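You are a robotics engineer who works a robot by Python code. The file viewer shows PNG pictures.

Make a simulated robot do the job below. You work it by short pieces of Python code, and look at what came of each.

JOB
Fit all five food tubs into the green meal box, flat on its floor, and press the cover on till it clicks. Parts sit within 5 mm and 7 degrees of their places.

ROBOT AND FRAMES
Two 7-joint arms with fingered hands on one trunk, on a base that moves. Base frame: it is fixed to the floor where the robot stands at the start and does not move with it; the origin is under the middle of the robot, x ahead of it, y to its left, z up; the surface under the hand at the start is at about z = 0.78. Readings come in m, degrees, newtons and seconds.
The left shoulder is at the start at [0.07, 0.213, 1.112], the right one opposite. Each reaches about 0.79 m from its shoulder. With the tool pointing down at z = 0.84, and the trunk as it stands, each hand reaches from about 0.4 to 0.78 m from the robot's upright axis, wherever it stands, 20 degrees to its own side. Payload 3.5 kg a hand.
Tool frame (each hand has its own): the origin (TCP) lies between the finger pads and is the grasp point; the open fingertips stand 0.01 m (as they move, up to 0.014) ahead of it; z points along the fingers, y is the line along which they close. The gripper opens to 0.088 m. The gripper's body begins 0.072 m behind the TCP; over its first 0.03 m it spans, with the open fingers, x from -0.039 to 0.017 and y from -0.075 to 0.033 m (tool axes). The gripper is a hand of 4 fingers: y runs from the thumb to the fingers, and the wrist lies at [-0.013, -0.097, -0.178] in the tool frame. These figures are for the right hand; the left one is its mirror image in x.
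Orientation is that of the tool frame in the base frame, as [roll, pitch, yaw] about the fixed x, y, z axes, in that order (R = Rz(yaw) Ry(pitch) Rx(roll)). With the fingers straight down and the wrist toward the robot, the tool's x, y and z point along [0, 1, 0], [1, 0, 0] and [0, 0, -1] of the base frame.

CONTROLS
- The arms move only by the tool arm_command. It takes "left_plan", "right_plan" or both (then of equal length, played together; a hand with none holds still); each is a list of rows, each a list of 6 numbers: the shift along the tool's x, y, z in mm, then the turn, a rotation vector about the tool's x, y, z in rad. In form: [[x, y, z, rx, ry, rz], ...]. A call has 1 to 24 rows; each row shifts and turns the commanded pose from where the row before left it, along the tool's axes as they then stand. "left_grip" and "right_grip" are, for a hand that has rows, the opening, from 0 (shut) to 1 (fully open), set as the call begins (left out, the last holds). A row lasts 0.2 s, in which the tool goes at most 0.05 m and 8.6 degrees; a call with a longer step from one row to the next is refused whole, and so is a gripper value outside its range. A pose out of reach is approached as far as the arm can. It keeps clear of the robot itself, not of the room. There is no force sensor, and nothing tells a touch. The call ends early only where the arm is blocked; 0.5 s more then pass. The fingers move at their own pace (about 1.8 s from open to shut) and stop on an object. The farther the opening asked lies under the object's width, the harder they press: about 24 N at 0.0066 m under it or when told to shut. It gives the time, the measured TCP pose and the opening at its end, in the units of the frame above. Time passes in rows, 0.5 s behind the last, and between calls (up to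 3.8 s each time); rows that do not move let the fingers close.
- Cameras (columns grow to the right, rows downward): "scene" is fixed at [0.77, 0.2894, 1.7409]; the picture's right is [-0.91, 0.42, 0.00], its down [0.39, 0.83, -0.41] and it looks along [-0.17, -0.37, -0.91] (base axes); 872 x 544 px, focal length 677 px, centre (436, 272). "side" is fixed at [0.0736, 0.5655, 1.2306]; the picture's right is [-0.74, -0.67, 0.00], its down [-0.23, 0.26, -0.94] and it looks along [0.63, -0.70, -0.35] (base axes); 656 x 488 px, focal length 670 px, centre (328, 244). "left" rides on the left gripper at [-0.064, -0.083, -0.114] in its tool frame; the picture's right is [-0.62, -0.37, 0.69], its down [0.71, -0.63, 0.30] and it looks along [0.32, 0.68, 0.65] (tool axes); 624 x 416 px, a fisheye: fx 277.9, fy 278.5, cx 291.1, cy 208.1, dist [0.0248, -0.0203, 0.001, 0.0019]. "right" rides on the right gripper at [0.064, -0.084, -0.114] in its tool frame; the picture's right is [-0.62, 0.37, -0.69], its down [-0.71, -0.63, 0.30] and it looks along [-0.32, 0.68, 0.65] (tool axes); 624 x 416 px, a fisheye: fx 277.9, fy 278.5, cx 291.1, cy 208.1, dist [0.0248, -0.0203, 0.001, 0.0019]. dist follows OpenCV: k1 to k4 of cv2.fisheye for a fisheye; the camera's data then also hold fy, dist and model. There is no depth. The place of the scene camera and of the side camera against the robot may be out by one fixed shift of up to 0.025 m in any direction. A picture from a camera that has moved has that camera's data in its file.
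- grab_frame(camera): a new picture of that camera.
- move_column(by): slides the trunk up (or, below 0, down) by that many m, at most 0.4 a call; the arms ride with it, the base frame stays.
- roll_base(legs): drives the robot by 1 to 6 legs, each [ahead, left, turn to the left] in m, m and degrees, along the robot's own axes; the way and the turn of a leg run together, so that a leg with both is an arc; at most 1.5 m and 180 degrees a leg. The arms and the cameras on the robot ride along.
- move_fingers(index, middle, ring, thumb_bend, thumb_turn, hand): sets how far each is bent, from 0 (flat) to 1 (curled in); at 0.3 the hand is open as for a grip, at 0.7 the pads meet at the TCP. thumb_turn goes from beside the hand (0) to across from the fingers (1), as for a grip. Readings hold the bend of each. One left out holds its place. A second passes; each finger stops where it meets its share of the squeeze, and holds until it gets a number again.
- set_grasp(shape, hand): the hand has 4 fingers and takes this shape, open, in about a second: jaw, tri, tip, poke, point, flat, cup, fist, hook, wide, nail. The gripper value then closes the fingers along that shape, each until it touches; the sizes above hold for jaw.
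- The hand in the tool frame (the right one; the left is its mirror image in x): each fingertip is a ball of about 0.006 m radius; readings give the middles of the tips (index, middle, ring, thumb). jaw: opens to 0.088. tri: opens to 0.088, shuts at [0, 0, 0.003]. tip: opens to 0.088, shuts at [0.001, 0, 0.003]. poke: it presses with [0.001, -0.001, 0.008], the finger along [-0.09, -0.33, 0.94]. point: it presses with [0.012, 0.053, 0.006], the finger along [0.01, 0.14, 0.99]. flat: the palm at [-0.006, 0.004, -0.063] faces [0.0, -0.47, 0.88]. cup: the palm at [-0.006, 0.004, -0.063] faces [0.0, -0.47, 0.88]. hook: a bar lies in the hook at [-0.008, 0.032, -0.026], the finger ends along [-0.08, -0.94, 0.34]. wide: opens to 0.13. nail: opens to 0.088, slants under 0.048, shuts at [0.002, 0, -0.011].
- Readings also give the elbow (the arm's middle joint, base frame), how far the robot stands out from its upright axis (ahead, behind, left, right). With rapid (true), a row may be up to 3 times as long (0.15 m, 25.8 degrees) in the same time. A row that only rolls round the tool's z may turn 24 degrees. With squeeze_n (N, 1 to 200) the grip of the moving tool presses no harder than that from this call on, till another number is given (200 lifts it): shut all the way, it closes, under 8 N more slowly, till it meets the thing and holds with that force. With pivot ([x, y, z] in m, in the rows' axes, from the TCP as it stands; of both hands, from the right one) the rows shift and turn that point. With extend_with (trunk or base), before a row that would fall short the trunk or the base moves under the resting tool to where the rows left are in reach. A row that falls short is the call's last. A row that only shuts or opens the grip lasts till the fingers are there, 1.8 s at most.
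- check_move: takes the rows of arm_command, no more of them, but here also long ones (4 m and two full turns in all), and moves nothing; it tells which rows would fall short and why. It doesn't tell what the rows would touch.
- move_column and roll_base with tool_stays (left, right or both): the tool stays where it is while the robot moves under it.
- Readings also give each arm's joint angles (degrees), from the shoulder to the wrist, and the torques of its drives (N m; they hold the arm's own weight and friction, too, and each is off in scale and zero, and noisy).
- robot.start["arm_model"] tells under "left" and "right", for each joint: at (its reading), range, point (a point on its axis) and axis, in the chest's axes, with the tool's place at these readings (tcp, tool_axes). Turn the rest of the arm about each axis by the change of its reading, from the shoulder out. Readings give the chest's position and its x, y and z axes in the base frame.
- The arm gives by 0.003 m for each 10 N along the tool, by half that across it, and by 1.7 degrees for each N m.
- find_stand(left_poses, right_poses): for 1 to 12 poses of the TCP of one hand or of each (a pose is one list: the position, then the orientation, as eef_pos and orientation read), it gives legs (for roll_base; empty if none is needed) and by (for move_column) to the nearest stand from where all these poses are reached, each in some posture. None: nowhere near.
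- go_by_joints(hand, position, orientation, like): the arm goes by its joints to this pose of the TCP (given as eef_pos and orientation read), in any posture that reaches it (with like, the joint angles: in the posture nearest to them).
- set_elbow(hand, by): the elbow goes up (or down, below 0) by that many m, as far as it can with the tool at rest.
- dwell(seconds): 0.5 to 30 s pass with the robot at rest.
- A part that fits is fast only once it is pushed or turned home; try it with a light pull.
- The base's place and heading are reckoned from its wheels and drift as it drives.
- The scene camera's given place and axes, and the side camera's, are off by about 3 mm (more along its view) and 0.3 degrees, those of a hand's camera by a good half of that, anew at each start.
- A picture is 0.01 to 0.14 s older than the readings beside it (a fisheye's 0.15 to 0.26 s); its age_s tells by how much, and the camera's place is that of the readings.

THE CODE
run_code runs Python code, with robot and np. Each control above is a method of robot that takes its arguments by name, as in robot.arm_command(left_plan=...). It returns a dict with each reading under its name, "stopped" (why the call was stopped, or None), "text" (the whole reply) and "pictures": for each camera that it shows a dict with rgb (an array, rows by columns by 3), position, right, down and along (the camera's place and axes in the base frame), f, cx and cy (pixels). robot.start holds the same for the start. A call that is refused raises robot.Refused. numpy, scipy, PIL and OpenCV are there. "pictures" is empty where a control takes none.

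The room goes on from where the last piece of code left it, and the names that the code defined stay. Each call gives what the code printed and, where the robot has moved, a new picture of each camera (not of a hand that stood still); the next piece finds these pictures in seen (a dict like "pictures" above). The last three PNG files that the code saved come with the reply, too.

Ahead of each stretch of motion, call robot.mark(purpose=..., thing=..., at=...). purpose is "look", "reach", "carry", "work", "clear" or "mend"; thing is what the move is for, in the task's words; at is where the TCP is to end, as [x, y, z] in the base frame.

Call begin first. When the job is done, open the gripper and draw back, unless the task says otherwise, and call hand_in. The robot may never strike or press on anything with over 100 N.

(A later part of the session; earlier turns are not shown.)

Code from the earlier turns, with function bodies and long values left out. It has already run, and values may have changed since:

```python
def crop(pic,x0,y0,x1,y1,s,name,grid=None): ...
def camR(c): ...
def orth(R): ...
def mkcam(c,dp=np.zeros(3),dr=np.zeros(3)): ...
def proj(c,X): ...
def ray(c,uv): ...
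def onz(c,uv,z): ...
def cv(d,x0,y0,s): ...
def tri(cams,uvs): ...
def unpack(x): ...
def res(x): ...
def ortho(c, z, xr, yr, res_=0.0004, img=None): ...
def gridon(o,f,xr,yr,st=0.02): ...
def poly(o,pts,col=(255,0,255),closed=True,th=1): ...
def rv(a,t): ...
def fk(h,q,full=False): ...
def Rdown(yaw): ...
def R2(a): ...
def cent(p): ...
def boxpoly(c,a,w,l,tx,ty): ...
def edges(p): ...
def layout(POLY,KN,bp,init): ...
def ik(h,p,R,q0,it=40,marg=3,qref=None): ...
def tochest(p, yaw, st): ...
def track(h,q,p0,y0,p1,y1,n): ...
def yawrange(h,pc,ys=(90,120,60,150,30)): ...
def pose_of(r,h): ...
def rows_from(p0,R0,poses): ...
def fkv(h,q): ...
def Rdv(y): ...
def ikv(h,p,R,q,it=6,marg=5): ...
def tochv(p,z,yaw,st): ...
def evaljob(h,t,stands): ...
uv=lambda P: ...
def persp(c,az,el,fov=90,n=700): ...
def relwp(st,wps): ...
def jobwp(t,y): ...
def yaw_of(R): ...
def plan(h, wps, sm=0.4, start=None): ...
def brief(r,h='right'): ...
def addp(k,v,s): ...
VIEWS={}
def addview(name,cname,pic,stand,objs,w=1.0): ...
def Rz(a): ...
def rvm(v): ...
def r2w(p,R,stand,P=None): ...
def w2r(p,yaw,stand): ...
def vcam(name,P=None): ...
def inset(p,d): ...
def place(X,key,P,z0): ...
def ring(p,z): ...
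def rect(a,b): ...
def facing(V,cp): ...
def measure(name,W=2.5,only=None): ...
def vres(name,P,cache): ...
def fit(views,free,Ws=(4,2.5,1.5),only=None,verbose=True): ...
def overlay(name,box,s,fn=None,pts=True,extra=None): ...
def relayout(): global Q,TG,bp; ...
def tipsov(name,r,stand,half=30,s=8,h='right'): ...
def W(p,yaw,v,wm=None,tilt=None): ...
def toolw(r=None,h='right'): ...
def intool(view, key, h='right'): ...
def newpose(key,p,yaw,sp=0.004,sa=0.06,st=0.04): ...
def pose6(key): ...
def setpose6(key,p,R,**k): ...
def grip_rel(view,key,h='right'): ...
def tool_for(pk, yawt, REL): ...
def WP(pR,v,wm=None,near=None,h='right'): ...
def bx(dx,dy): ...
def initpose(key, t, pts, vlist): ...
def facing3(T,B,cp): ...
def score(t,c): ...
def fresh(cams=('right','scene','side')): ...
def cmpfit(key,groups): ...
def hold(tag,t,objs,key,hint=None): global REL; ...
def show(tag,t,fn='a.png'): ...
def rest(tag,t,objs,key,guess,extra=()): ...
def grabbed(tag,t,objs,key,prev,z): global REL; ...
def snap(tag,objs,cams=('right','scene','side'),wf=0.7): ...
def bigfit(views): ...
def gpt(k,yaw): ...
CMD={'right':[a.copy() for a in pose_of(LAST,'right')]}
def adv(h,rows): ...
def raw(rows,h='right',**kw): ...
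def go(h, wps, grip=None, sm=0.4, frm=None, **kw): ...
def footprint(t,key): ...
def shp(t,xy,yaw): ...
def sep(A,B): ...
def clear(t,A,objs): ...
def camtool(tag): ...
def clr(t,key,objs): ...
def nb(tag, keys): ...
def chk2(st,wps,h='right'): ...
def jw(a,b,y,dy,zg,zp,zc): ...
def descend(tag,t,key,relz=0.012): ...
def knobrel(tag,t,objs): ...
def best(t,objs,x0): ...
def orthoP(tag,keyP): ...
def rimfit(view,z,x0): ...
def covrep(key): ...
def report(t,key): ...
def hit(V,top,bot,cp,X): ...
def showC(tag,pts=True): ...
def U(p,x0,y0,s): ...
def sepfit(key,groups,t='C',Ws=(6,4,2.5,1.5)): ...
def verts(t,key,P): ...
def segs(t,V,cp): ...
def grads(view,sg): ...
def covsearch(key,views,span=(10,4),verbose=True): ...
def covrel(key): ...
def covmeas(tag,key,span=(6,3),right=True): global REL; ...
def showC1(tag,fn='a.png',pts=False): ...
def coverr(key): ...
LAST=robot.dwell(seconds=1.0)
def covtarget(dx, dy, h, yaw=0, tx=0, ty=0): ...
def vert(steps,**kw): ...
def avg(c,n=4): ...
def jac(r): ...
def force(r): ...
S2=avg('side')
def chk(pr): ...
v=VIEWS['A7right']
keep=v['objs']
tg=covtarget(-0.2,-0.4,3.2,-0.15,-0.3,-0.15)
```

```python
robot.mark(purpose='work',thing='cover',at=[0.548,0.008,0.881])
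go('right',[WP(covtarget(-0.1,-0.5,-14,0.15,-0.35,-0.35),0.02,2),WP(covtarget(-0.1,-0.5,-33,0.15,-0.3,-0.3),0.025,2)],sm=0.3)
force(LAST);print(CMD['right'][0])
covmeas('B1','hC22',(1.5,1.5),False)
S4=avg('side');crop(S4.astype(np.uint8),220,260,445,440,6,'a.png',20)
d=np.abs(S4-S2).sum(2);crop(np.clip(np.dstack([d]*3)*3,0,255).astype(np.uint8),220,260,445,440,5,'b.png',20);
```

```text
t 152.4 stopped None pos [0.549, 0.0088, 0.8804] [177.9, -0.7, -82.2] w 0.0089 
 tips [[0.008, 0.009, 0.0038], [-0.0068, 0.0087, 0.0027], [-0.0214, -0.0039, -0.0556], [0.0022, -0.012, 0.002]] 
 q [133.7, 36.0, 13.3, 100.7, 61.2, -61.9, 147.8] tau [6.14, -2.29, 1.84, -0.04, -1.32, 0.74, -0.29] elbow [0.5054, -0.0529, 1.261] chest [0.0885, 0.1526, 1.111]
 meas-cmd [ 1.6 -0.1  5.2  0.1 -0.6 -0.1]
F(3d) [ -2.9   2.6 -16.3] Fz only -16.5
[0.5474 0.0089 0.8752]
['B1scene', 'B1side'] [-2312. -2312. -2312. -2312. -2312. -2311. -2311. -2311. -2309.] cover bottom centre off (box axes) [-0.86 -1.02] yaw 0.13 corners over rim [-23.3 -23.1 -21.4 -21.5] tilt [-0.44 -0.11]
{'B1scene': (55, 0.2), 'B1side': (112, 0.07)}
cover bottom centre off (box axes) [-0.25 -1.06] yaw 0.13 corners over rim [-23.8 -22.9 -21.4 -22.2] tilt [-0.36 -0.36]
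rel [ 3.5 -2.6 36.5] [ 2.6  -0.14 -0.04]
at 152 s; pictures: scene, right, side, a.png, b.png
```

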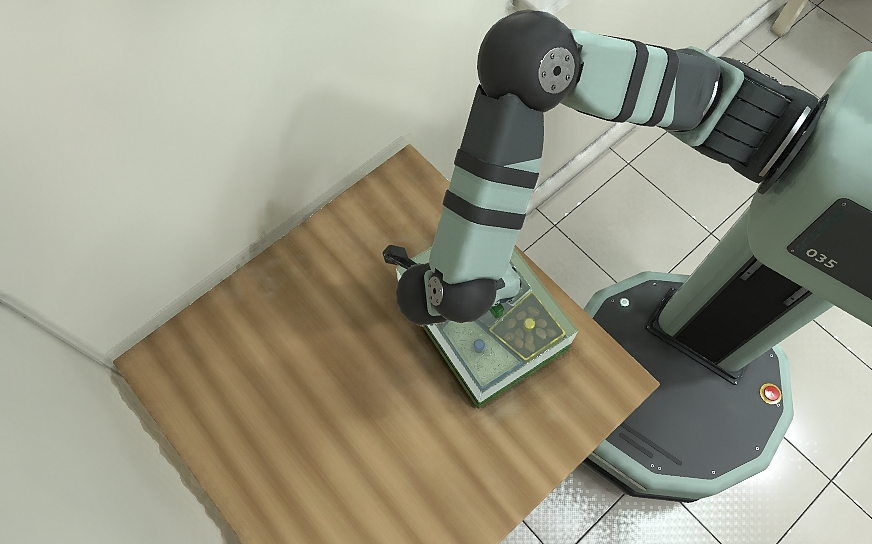

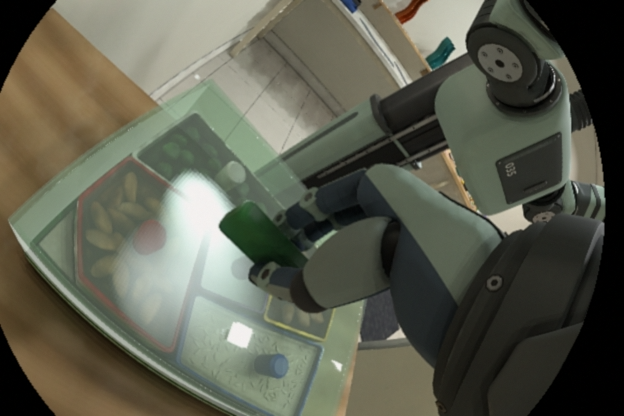

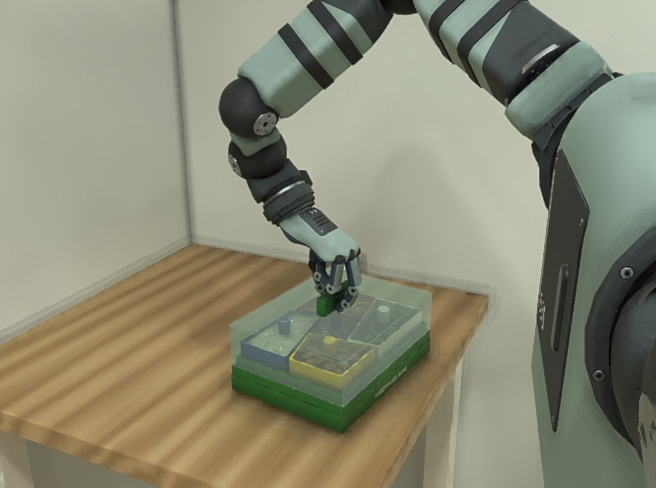

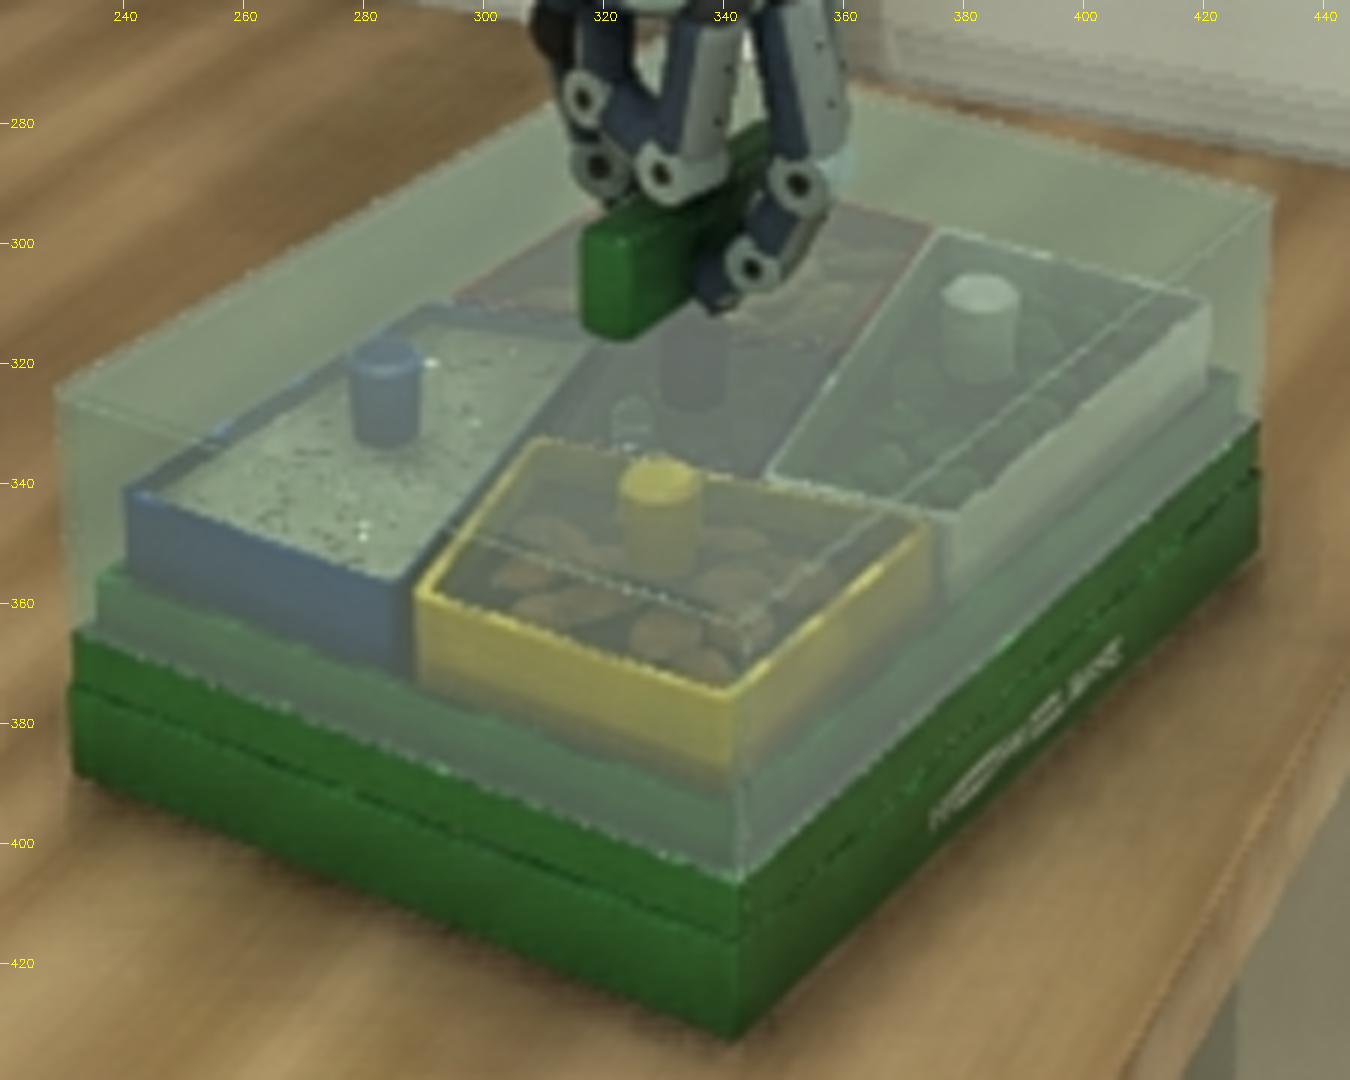

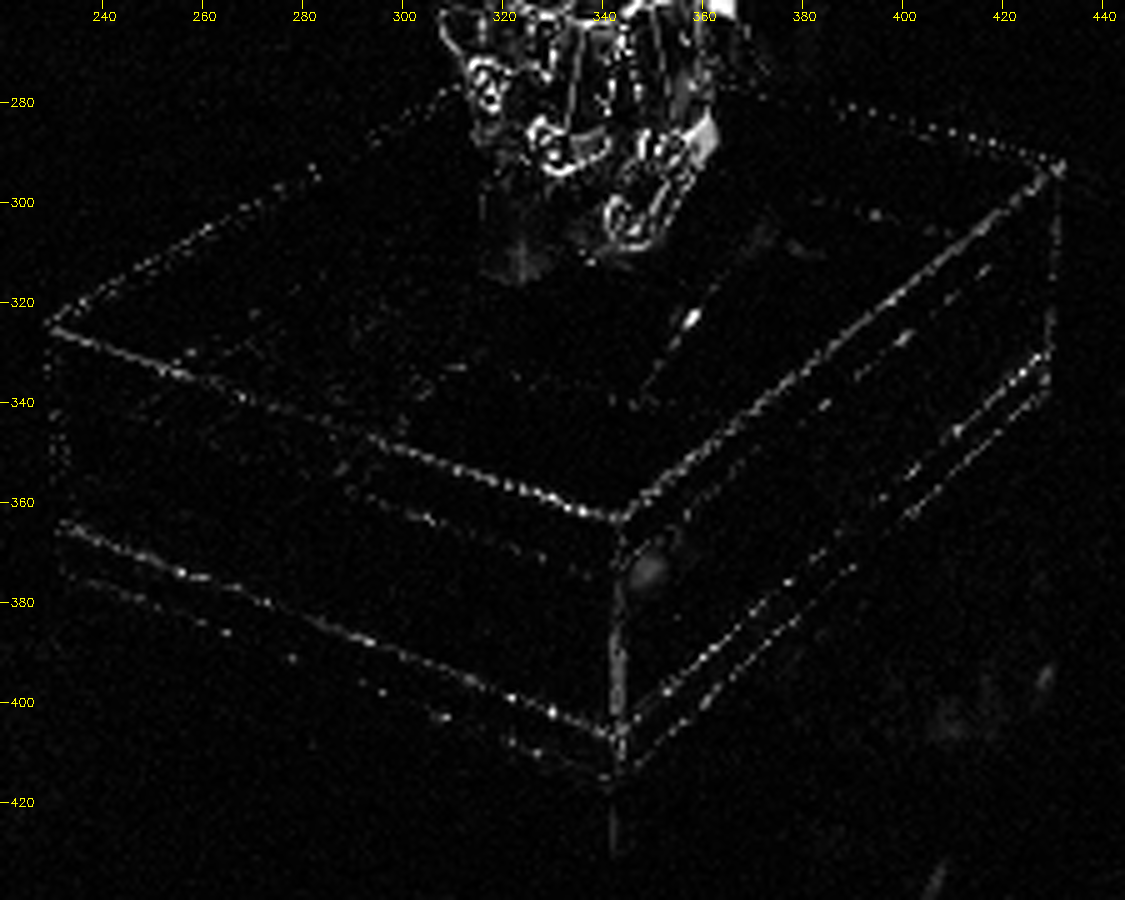

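```python
vert([-3,-3,-3,-2,-1,0,0]);force(LAST);print(CMD['right'][0])
covmeas('B2','hC23',(1.5,1.5),False)
S5=avg('side')
d=np.abs(S5-S4).sum(2);crop(np.clip(np.dstack([d]*3)*3,0,255).astype(np.uint8),220,260,445,440,5,'b.png',20);
```

```text
t 154.1 stopped stopped in row 7 (right hand): the arm was blocked; the commanded pose is now the measured one pos [0.5494, 0.0085, 0.8803] [178.3, -1.4, -82.4] w 0.0088 
 tips [[0.0078, 0.0094, 0.0037], [-0.0067, 0.01, 0.0026], [-0.0214, -0.0039, -0.0556], [0.0009, -0.0121, 0.002]] 
 q [134.1, 36.1, 13.6, 101.3, 61.6, -61.3, 148.7] tau [10.86, -3.78, 2.81, -3.05, -0.29, 0.38, -0.16] elbow [0.5034, -0.0523, 1.2613] chest [0.0897, 0.1514, 1.1097]
 meas-cmd [ 2.  -0.4 17.1 -0.5 -1.  -0.3]
[10.86, -3.78, 2.81, -3.05, -0.29, 0.38, -0.16] [[0.0078, 0.0094, 0.0037], [-0.0067, 0.01, 0.0026], [-0.0214, -0.0039, -0.0556], [0.0009, -0.0121, 0.002]] 0.0088 stopped in row 7 (right hand): the arm was blocked; the commanded pose is now the measured one
F(3d) [ 3.2  1.2 -1.9] Fz only 0.9
[0.5474 0.0089 0.8632]
['B2scene', 'B2side'] [-2316. -2316. -2316. -2316. -2315. -2315. -2315. -2315. -2314.] cover bottom centre off (box axes) [-0.81 -1.05] yaw 0.11 corners over rim [-23.2 -23.1 -21.4 -21.5] tilt [-0.44 -0.1 ]
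{'B2scene': (55, 0.18), 'B2side': (112, 0.07)}
cover bottom centre off (box axes) [-0.33 -0.98] yaw 0.14 corners over rim [-23.7 -22.9 -21.2 -22.1] tilt [-0.39 -0.35]
rel [ 2.6 -1.9 36.3] [ 2.19 -0.81 -0.25]
at 154 s; pictures: scene, side, b.png
```

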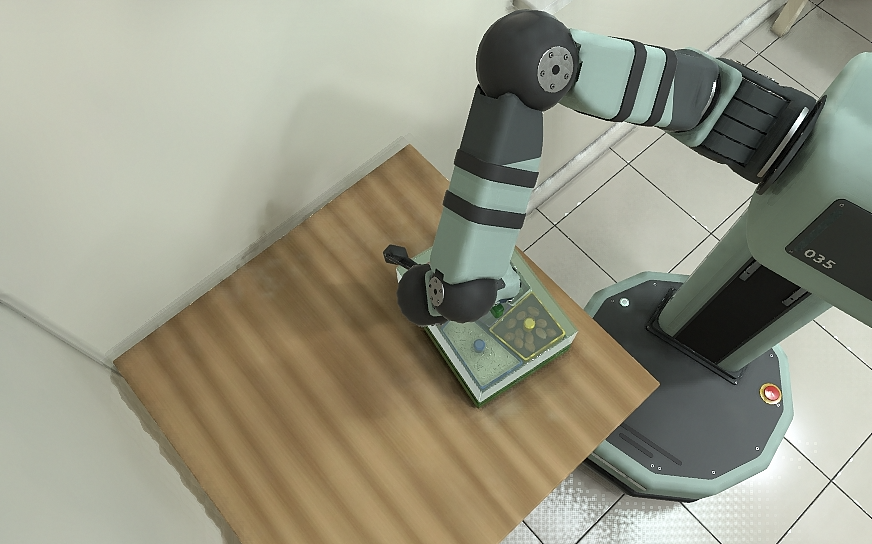

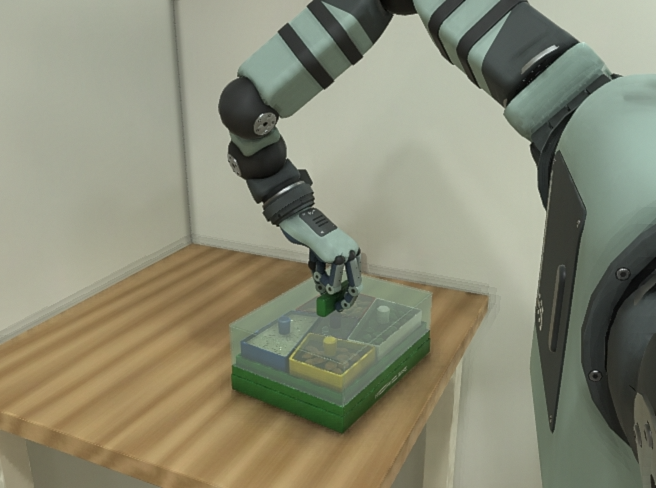

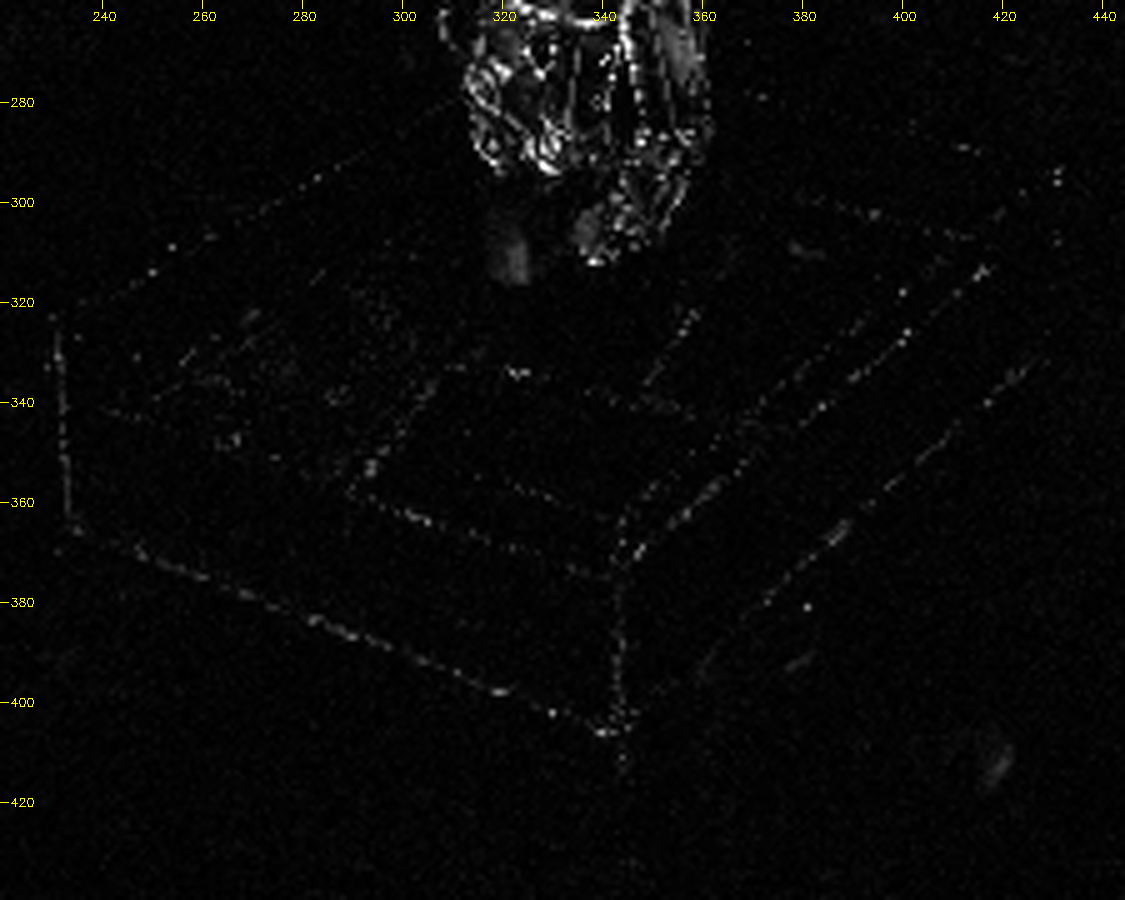

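```python
CMD['right']=list(pose_of(LAST,'right'))
vert([2.5,2.5,1.5,0]);force(LAST);print(CMD['right'][0])
covmeas('B3','hC24',(1.5,1.5),False)
S6=avg('side');crop(S6.astype(np.uint8),220,260,445,440,6,'a.png',20)
d=np.abs(S6-S5).sum(2);crop(np.clip(np.dstack([d]*3)*3,0,255).astype(np.uint8),220,260,445,440,5,'b.png',20);
```

```text
t 155.4 stopped None pos [0.5495, 0.0093, 0.8872] [178.3, -1.2, -82.5] w 0.0069 
 tips [[0.0079, 0.0075, 0.0047], [-0.0072, 0.0088, 0.0027], [-0.0214, -0.0039, -0.0556], [0.0005, -0.0139, 0.0024]] 
 q [135.0, 36.0, 13.4, 101.5, 61.9, -61.7, 148.3] tau [12.38, -5.38, 3.02, -2.27, 0.51, -0.34, -0.07] elbow [0.502, -0.0574, 1.2615] chest [0.0906, 0.1518, 1.1102]
 meas-cmd [ 0.1  0.8  0.4  0.2  0.  -0.1]
[12.38, -5.38, 3.02, -2.27, 0.51, -0.34, -0.07] [[0.0079, 0.0075, 0.0047], [-0.0072, 0.0088, 0.0027], [-0.0214, -0.0039, -0.0556], [0.0005, -0.0139, 0.0024]] 0.0069 None
F(3d) [0.5 0.4 6.9] Fz only 7.5
[0.5494 0.0085 0.8868]
['B3scene', 'B3side'] [-2425. -2425. -2425. -2425. -2425. -2425. -2425. -2425. -2423.] cover bottom centre off (box axes) [-0.25 -1.29] yaw -0.19 corners over rim [-17.5 -21.1 -20.4 -16.8] tilt [-0.35  1.25]
{'B3scene': (59, 0.23), 'B3side': (120, 0.11)}
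cover bottom centre off (box axes) [ 0.12 -1.11] yaw -0.19 corners over rim [-17.3 -21.1 -20.7 -16.9] tilt [-0.29  1.35]
rel [ 3.8 -3.5 39.7] [ 0.51 -0.94 -0.04]
at 155 s; pictures: scene, right, side, a.png, b.png
```

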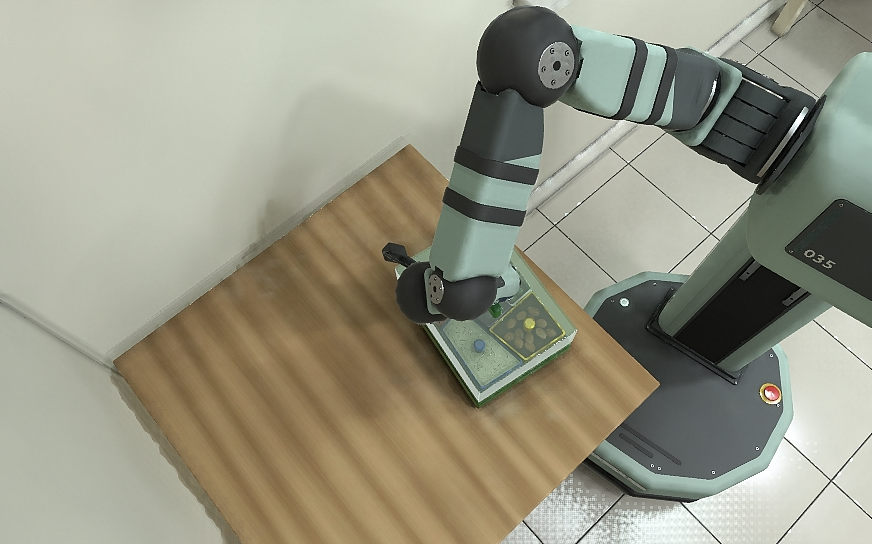

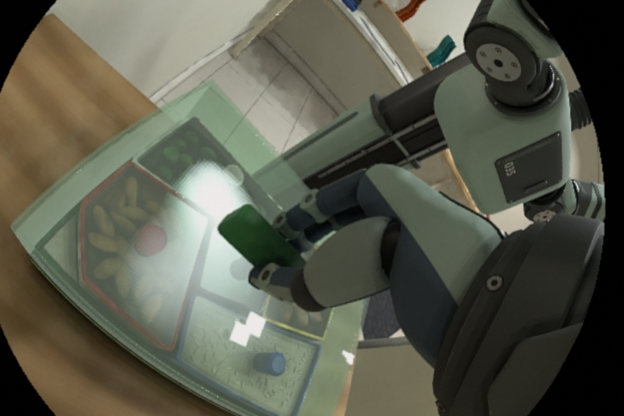

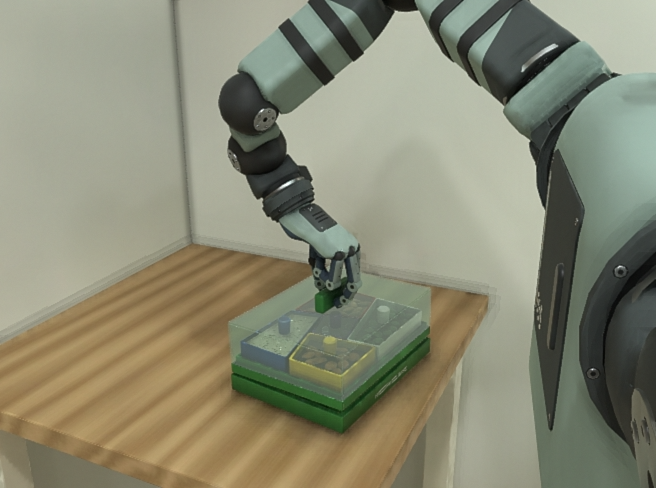

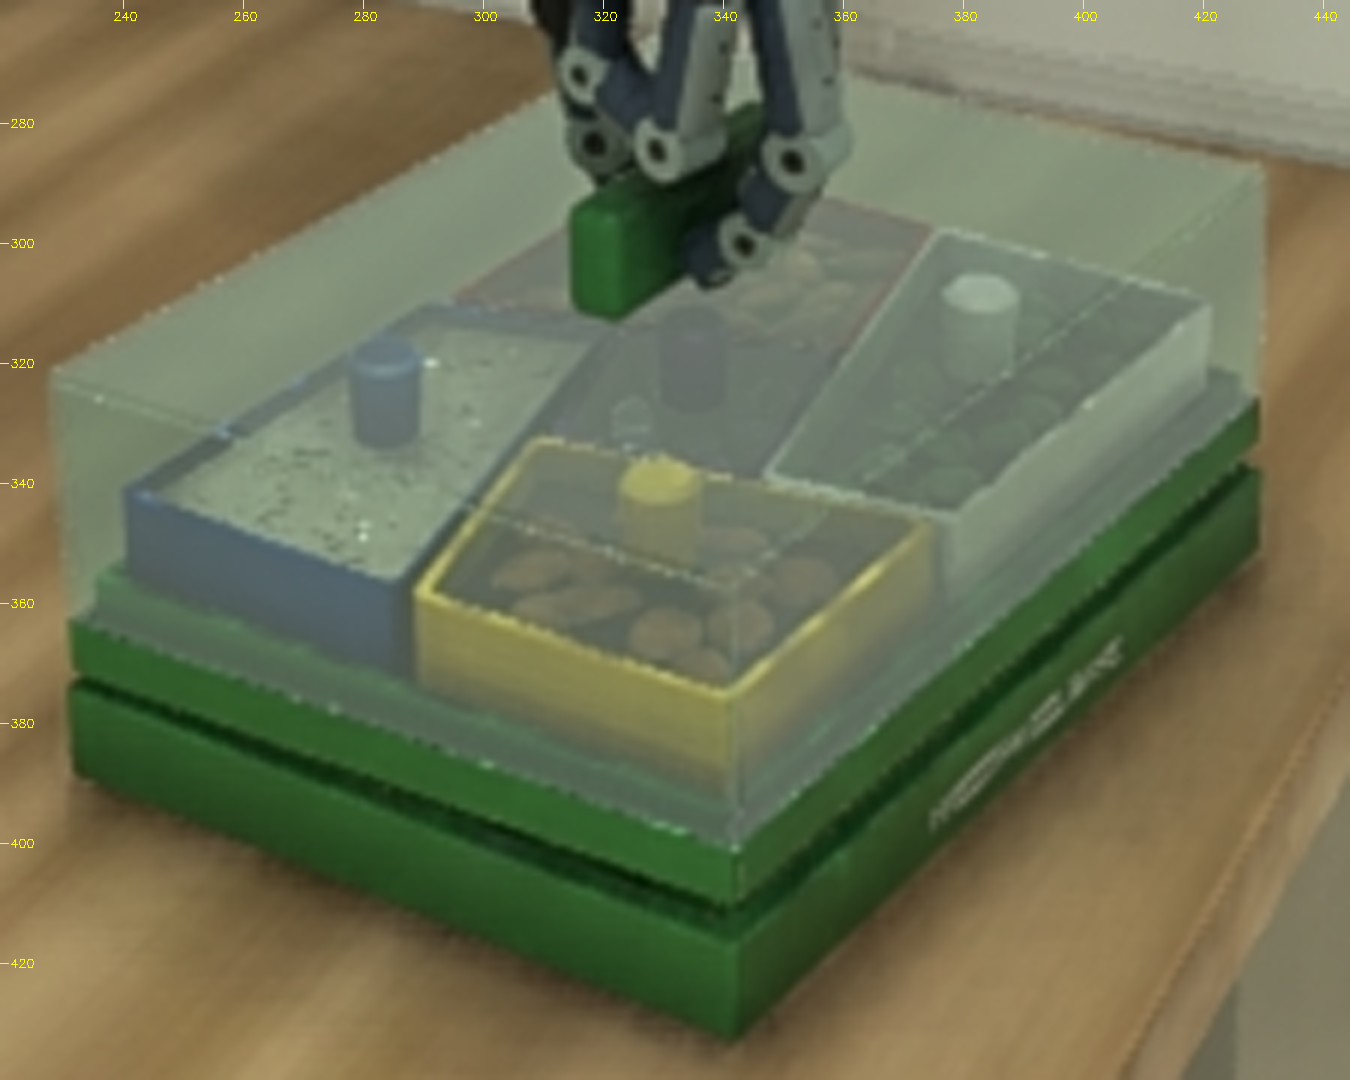

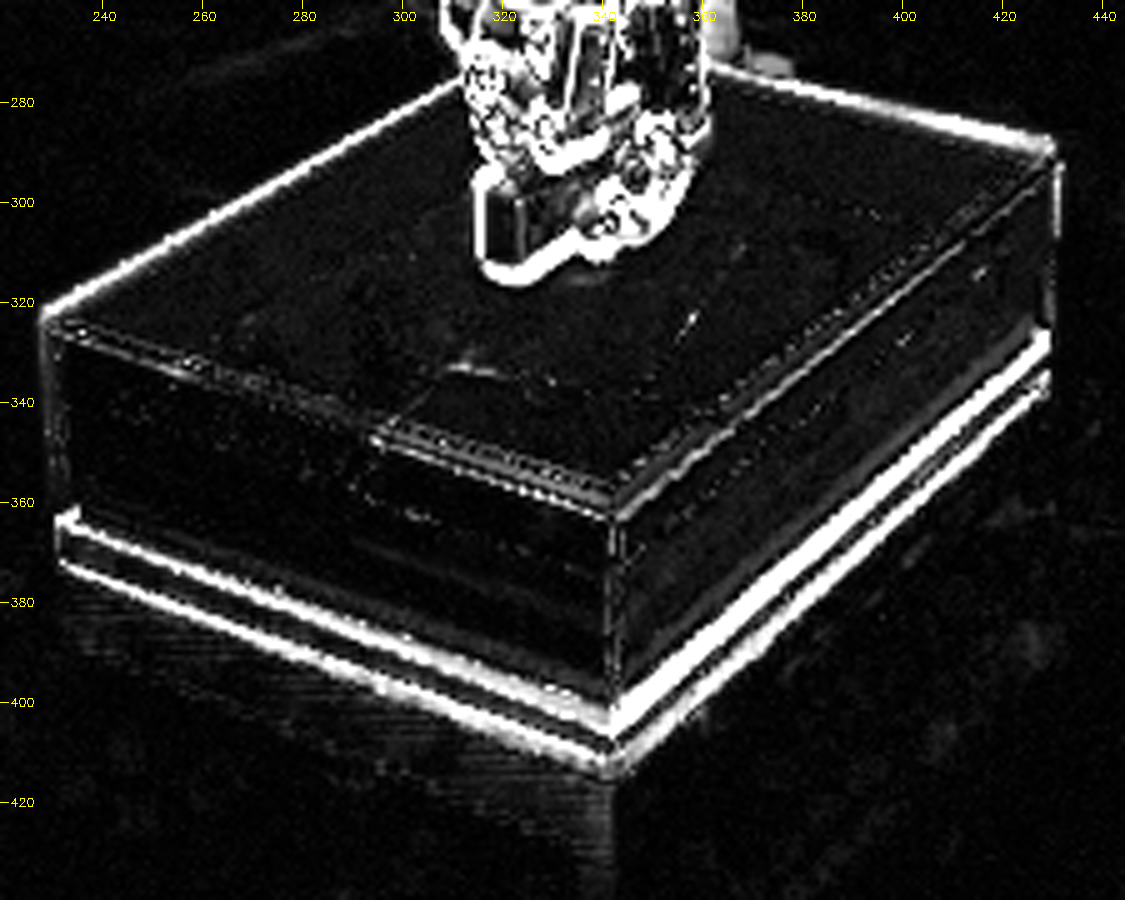

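```python
robot.mark(purpose='mend',thing='cover',at=[0.549,0.009,0.925])
vert([1.5,1.5]);force(LAST);print(CMD['right'][0])
covmeas('B4','hC25',(1.5,1.5),False)
S7=avg('side');crop(S7.astype(np.uint8),220,260,445,440,6,'a.png',20);
```

```text
t 156.3 stopped None pos [0.551, 0.0087, 0.8882] [178.3, -1.2, -82.5] w 0.0072 
 tips [[0.0074, 0.0086, 0.0033], [-0.0072, 0.0088, 0.0027], [-0.0214, -0.0039, -0.0556], [0.0012, -0.0127, 0.0027]] 
 q [135.3, 35.7, 13.1, 101.2, 62.2, -62.2, 147.9] tau [11.94, -5.25, 2.77, -2.15, 0.52, -0.48, -0.03] elbow [0.4993, -0.0532, 1.2623] chest [0.0907, 0.1518, 1.1102]
 meas-cmd [ 1.6  0.2 -1.6  0.2  0.  -0.1]
[11.94, -5.25, 2.77, -2.15, 0.52, -0.48, -0.03] [[0.0074, 0.0086, 0.0033], [-0.0072, 0.0088, 0.0027], [-0.0214, -0.0039, -0.0556], [0.0012, -0.0127, 0.0027]] 0.0072 None
F(3d) [0.  0.1 6. ] Fz only 6.0
[0.5494 0.0085 0.8898]
['B4scene', 'B4side'] [-2404. -2404. -2403. -2403. -2403. -2403. -2403. -2403. -2402.] cover bottom centre off (box axes) [-0.61 -0.63] yaw 0.18 corners over rim [-12.9 -19.7 -21.  -14.3] tilt [0.02 2.45]
{'B4scene': (66, 0.23), 'B4side': (115, 0.12)}
cover bottom centre off (box axes) [-0.03 -0.56] yaw -0.03 corners over rim [-13.4 -19.3 -20.6 -14.7] tilt [0.07 2.15]
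rel [ 2.8 -2.4 38.7] [-0.23 -1.4  -0.21]
at 156 s; pictures: scene, side, a.png
```

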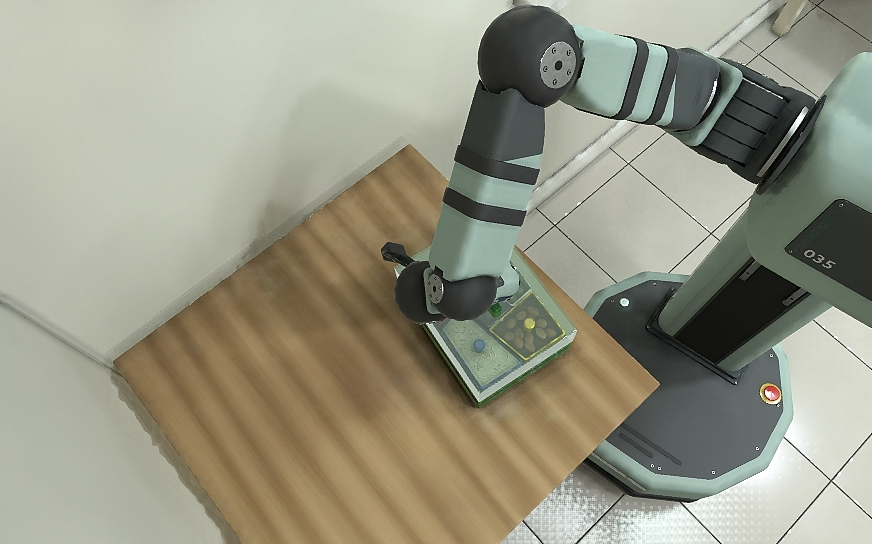

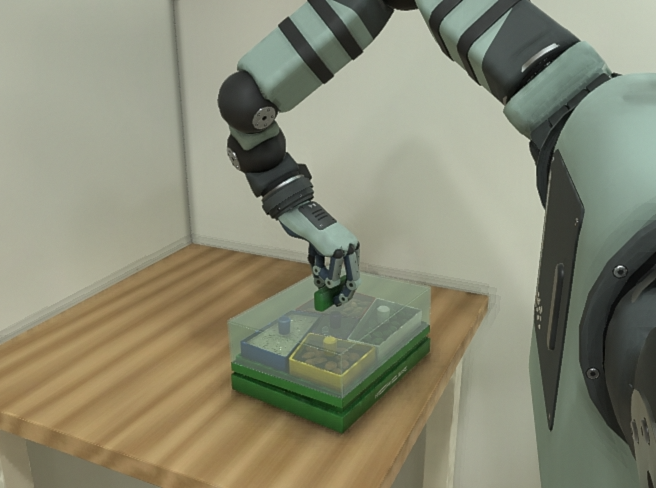

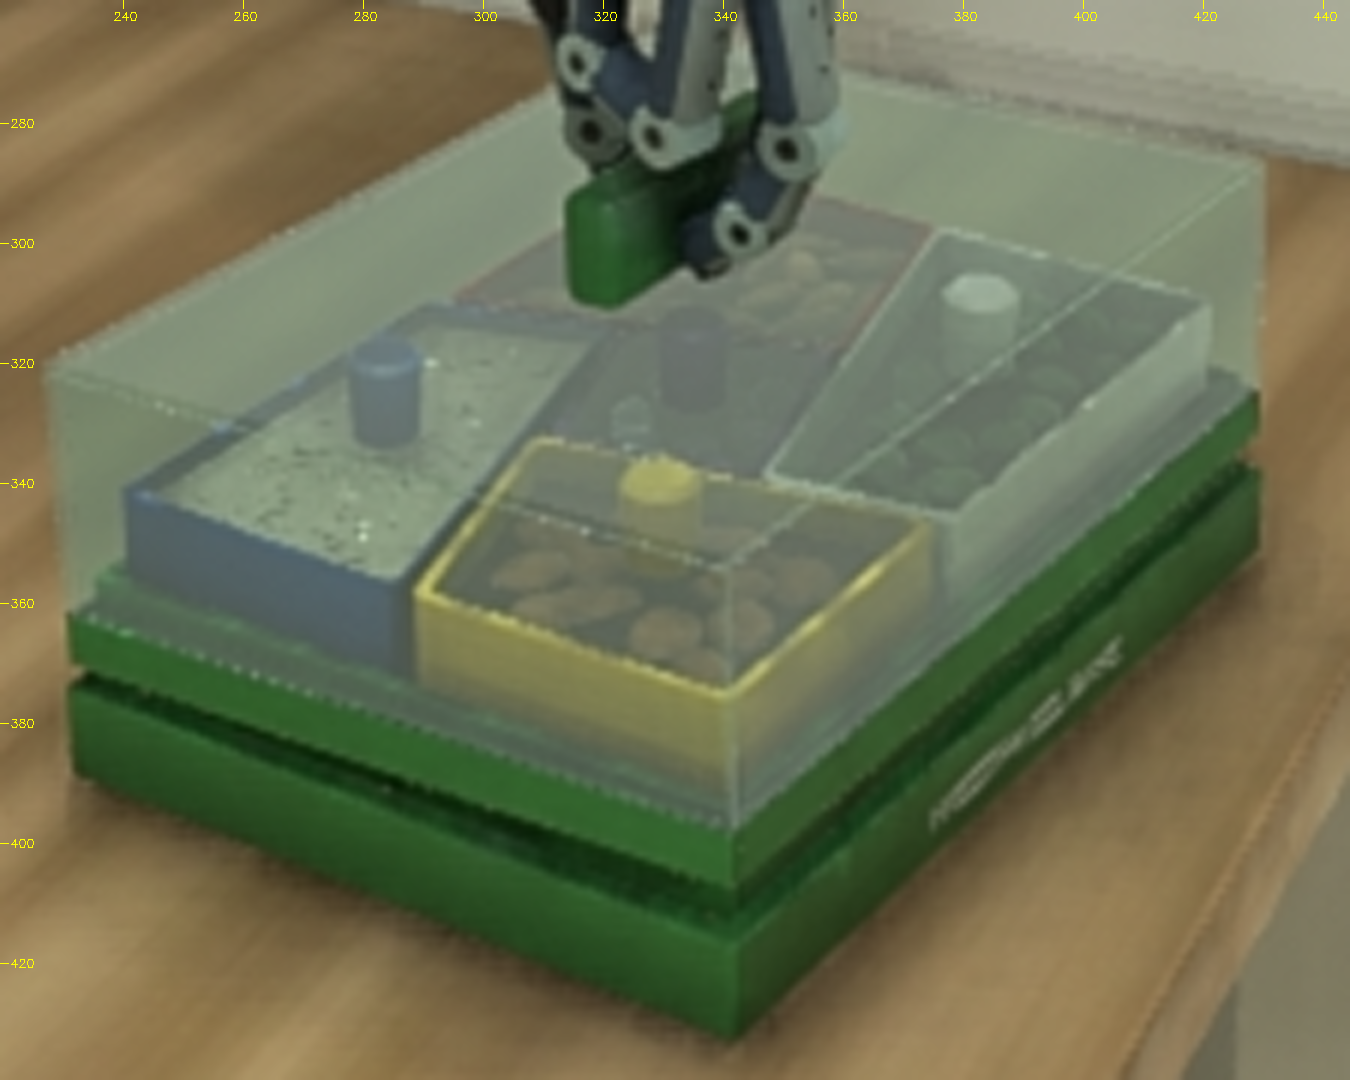

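```python
go('right',[WP(covtarget(-0.2,-0.6,-12,0.1,-0.1,0.6),0.01,2.5)],sm=0.3);force(LAST)
covmeas('B5','hC26',(2,1.5),False)
S8=avg('side');crop(S8.astype(np.uint8),220,260,445,440,6,'a.png',20);
```

```text
t 157.5 stopped None pos [0.5478, 0.009, 0.8925] [179.6, -1.5, -82.3] w 0.0082 
 tips [[0.0077, 0.0082, 0.0034], [-0.0084, 0.0093, 0.0033], [-0.0214, -0.0039, -0.0556], [0.0018, -0.0129, 0.0023]] 
 q [137.2, 36.7, 13.8, 103.5, 62.5, -60.5, 149.6] tau [12.27, -4.08, 3.21, -2.01, 0.56, -0.44, 0.06] elbow [0.4965, -0.0646, 1.2667] chest [0.0907, 0.1519, 1.1102]
 meas-cmd [ 0.7  0.2 -2.2  0.3  0.3 -0. ]
F(3d) [-0.4  0.6  5.9] Fz only 6.1
['B5scene', 'B5side'] [-2390. -2390. -2390. -2390. -2390. -2390. -2390. -2389. -2389.] cover bottom centre off (box axes) [-0.61 -0.5 ] yaw -0.24 corners over rim [-12.4 -13.2 -11.3 -10.4] tilt [-0.56  0.24]
{'B5scene': (68, 0.2), 'B5side': (117, 0.13)}
cover bottom centre off (box axes) [-0.01 -0.45] yaw -0.3 corners over rim [-12.6 -13.  -11.6 -11.1] tilt [-0.4   0.11]
rel [ 2.7 -3.3 38.2] [ 0.42 -0.97  0.3 ]
at 157 s; pictures: scene, right, side, a.png
```

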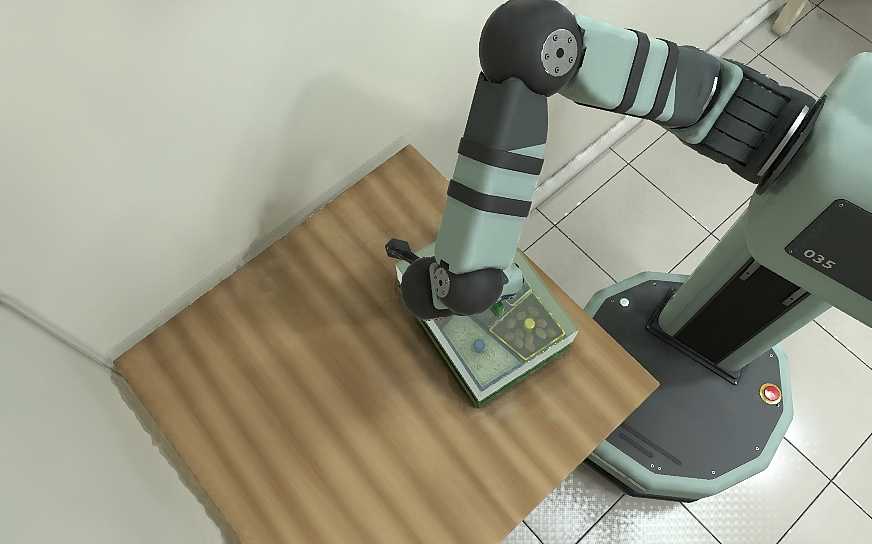

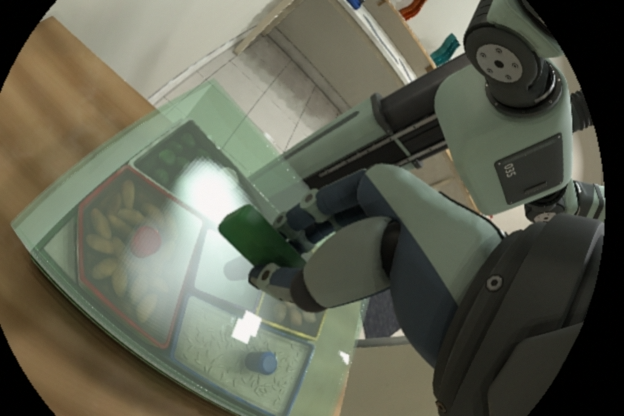

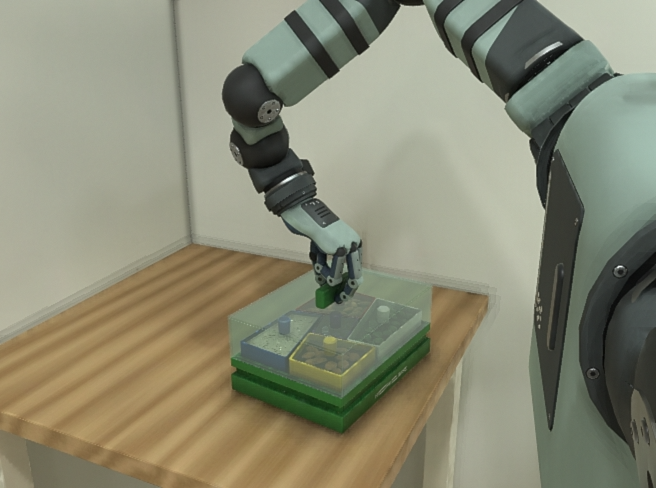

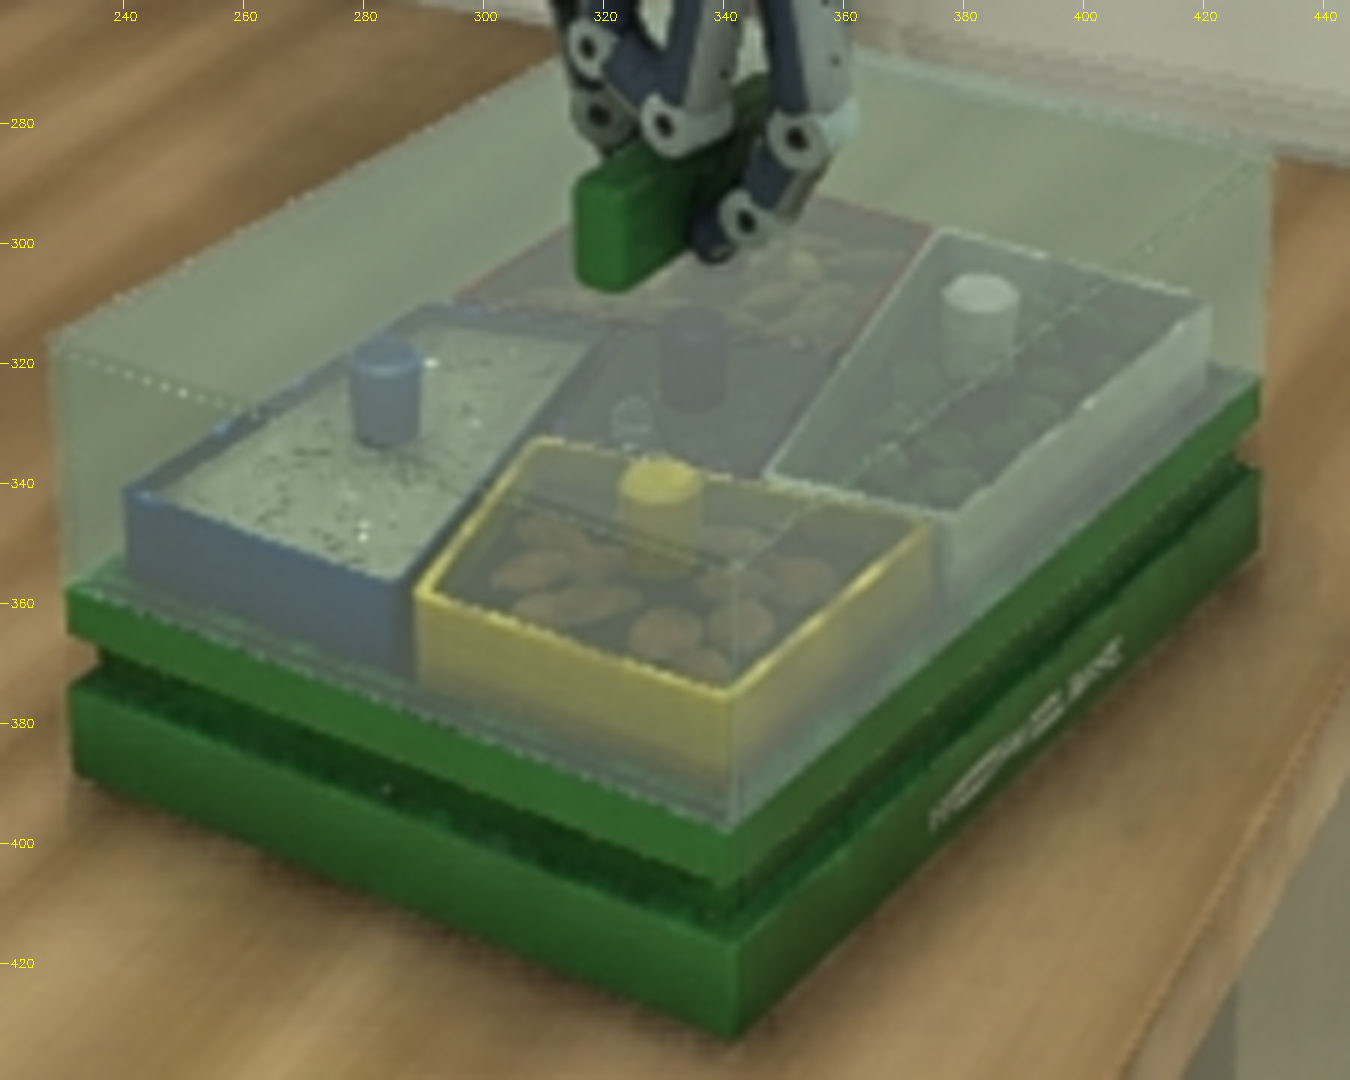

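```python
tg=covtarget(-0.2,-0.5,14,0.0,-0.3,-0.2)
robot.mark(purpose='mend',thing='cover',at=[float(x) for x in tg[0].round(3)])
go('right',[WP(tg,0.03,2.5)],sm=0.5);force(LAST)
covmeas('B6','hC27',(3,2),False)
```

```text
t 159.2 stopped None pos [0.5479, 0.0101, 0.9189] [-179.9, -1.3, -82.1] w 0.0076 
 tips [[0.0069, 0.0079, 0.0046], [-0.0073, 0.0077, 0.003], [-0.0214, -0.0039, -0.0556], [0.0012, -0.0141, 0.0036]] 
 q [141.5, 35.1, 12.7, 104.1, 65.0, -63.6, 147.3] tau [11.25, -5.2, 3.05, -2.75, 0.57, -0.5, -0.01] elbow [0.4822, -0.0631, 1.2856] chest [0.0907, 0.1519, 1.1102]
 meas-cmd [ 1.6  1.4 -1.9  0.5  0.2 -0.1]
F(3d) [0.9 0.6 4. ] Fz only 4.9
['B6scene', 'B6side'] [-2482. -2481. -2481. -2481. -2481. -2481. -2481. -2481. -2481.] cover bottom centre off (box axes) [-0.17  1.23] yaw -0.68 corners over rim [16.6 16.1 12.6 13.1] tilt [0.88 0.29]
{'B6scene': (79, 0.27), 'B6side': (149, 0.14)}
cover bottom centre off (box axes) [-0.21  1.47] yaw -0.72 corners over rim [16.5 15.6 12.9 13.8] tilt [0.68 0.41]
rel [ 2.8 -2.6 37.8] [-0.24 -1.87  0.92]
at 159 s; pictures: scene, right, side
```

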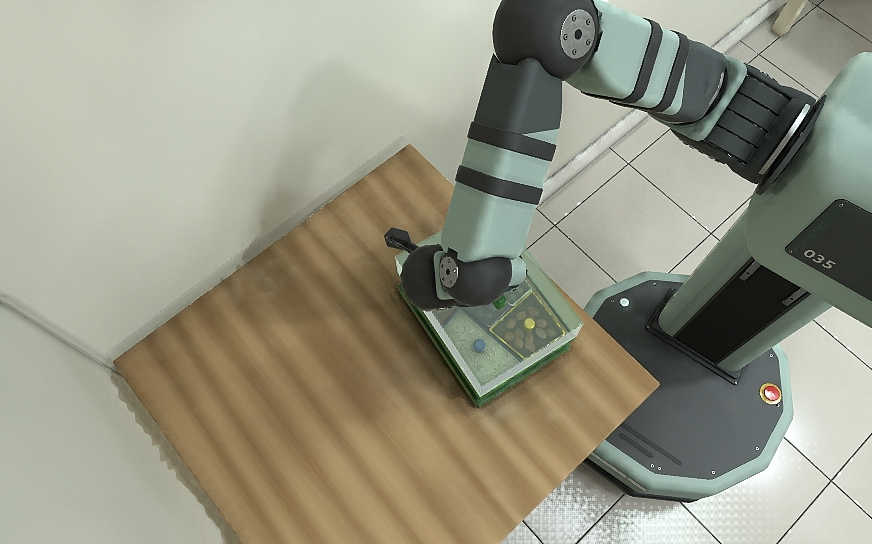

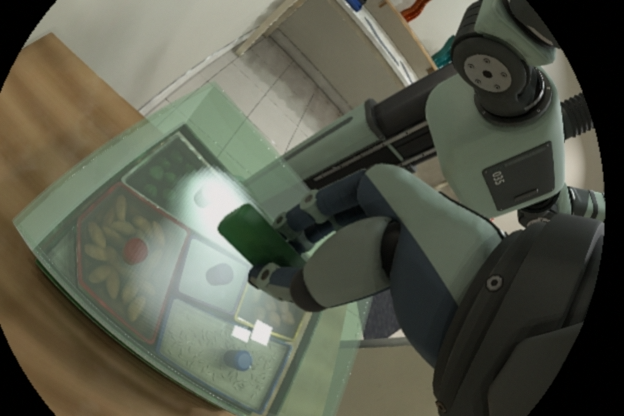

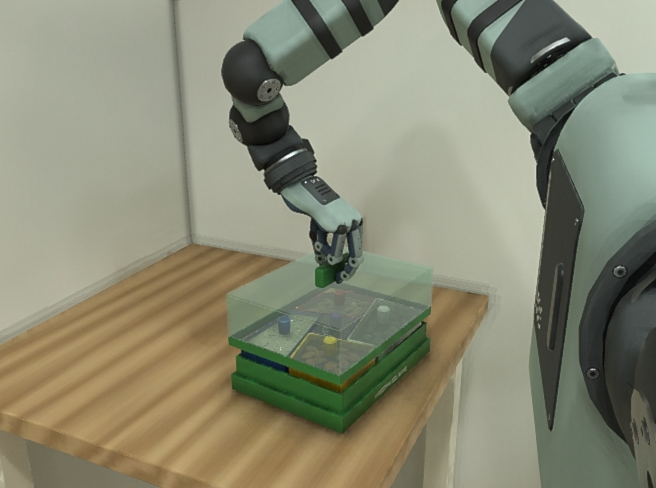

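```python
robot.mark(purpose='carry',thing='cover',at=[0.548,0.008,0.882])
go('right',[WP(covtarget(-0.3,0.0,3.8,-0.25,0.0,0.1),0.015,2.0)],sm=0.4)
covmeas('B7','hC28',(3,2),False)
```

```text
t 160.9 stopped None pos [0.5463, 0.008, 0.9075] [-179.7, -2.4, -81.7] w 0.0071 
 tips [[0.008, 0.0086, 0.0046], [-0.0065, 0.0087, 0.0026], [-0.0214, -0.0039, -0.0556], [0.0024, -0.0133, 0.0026]] 
 q [140.0, 35.7, 13.4, 104.8, 64.1, -61.2, 148.8] tau [11.02, -5.46, 2.93, -2.53, 0.5, -0.53, -0.01] elbow [0.4878, -0.0632, 1.2804] chest [0.0907, 0.1518, 1.1102]
 meas-cmd [ 0.3 -0.  -2.3  0.1  0.1 -0.2]
['B7scene', 'B7side'] [-2366. -2366. -2366. -2366. -2366. -2366. -2365. -2365. -2365.] cover bottom centre off (box axes) [-1.07 -2.47] yaw -0.2 corners over rim [0.5 2.  4.7 3.2] tilt [-0.65 -0.63]
{'B7scene': (71, 0.23), 'B7side': (133, 0.12)}
cover bottom centre off (box axes) [-0.76 -2.05] yaw -0.05 corners over rim [0.9 2.4 4.2 2.6] tilt [-0.39 -0.61]
rel [ 2.9 -3.1 38.7] [ 0.43 -1.78  0.67]
at 161 s; pictures: scene, right, side
```

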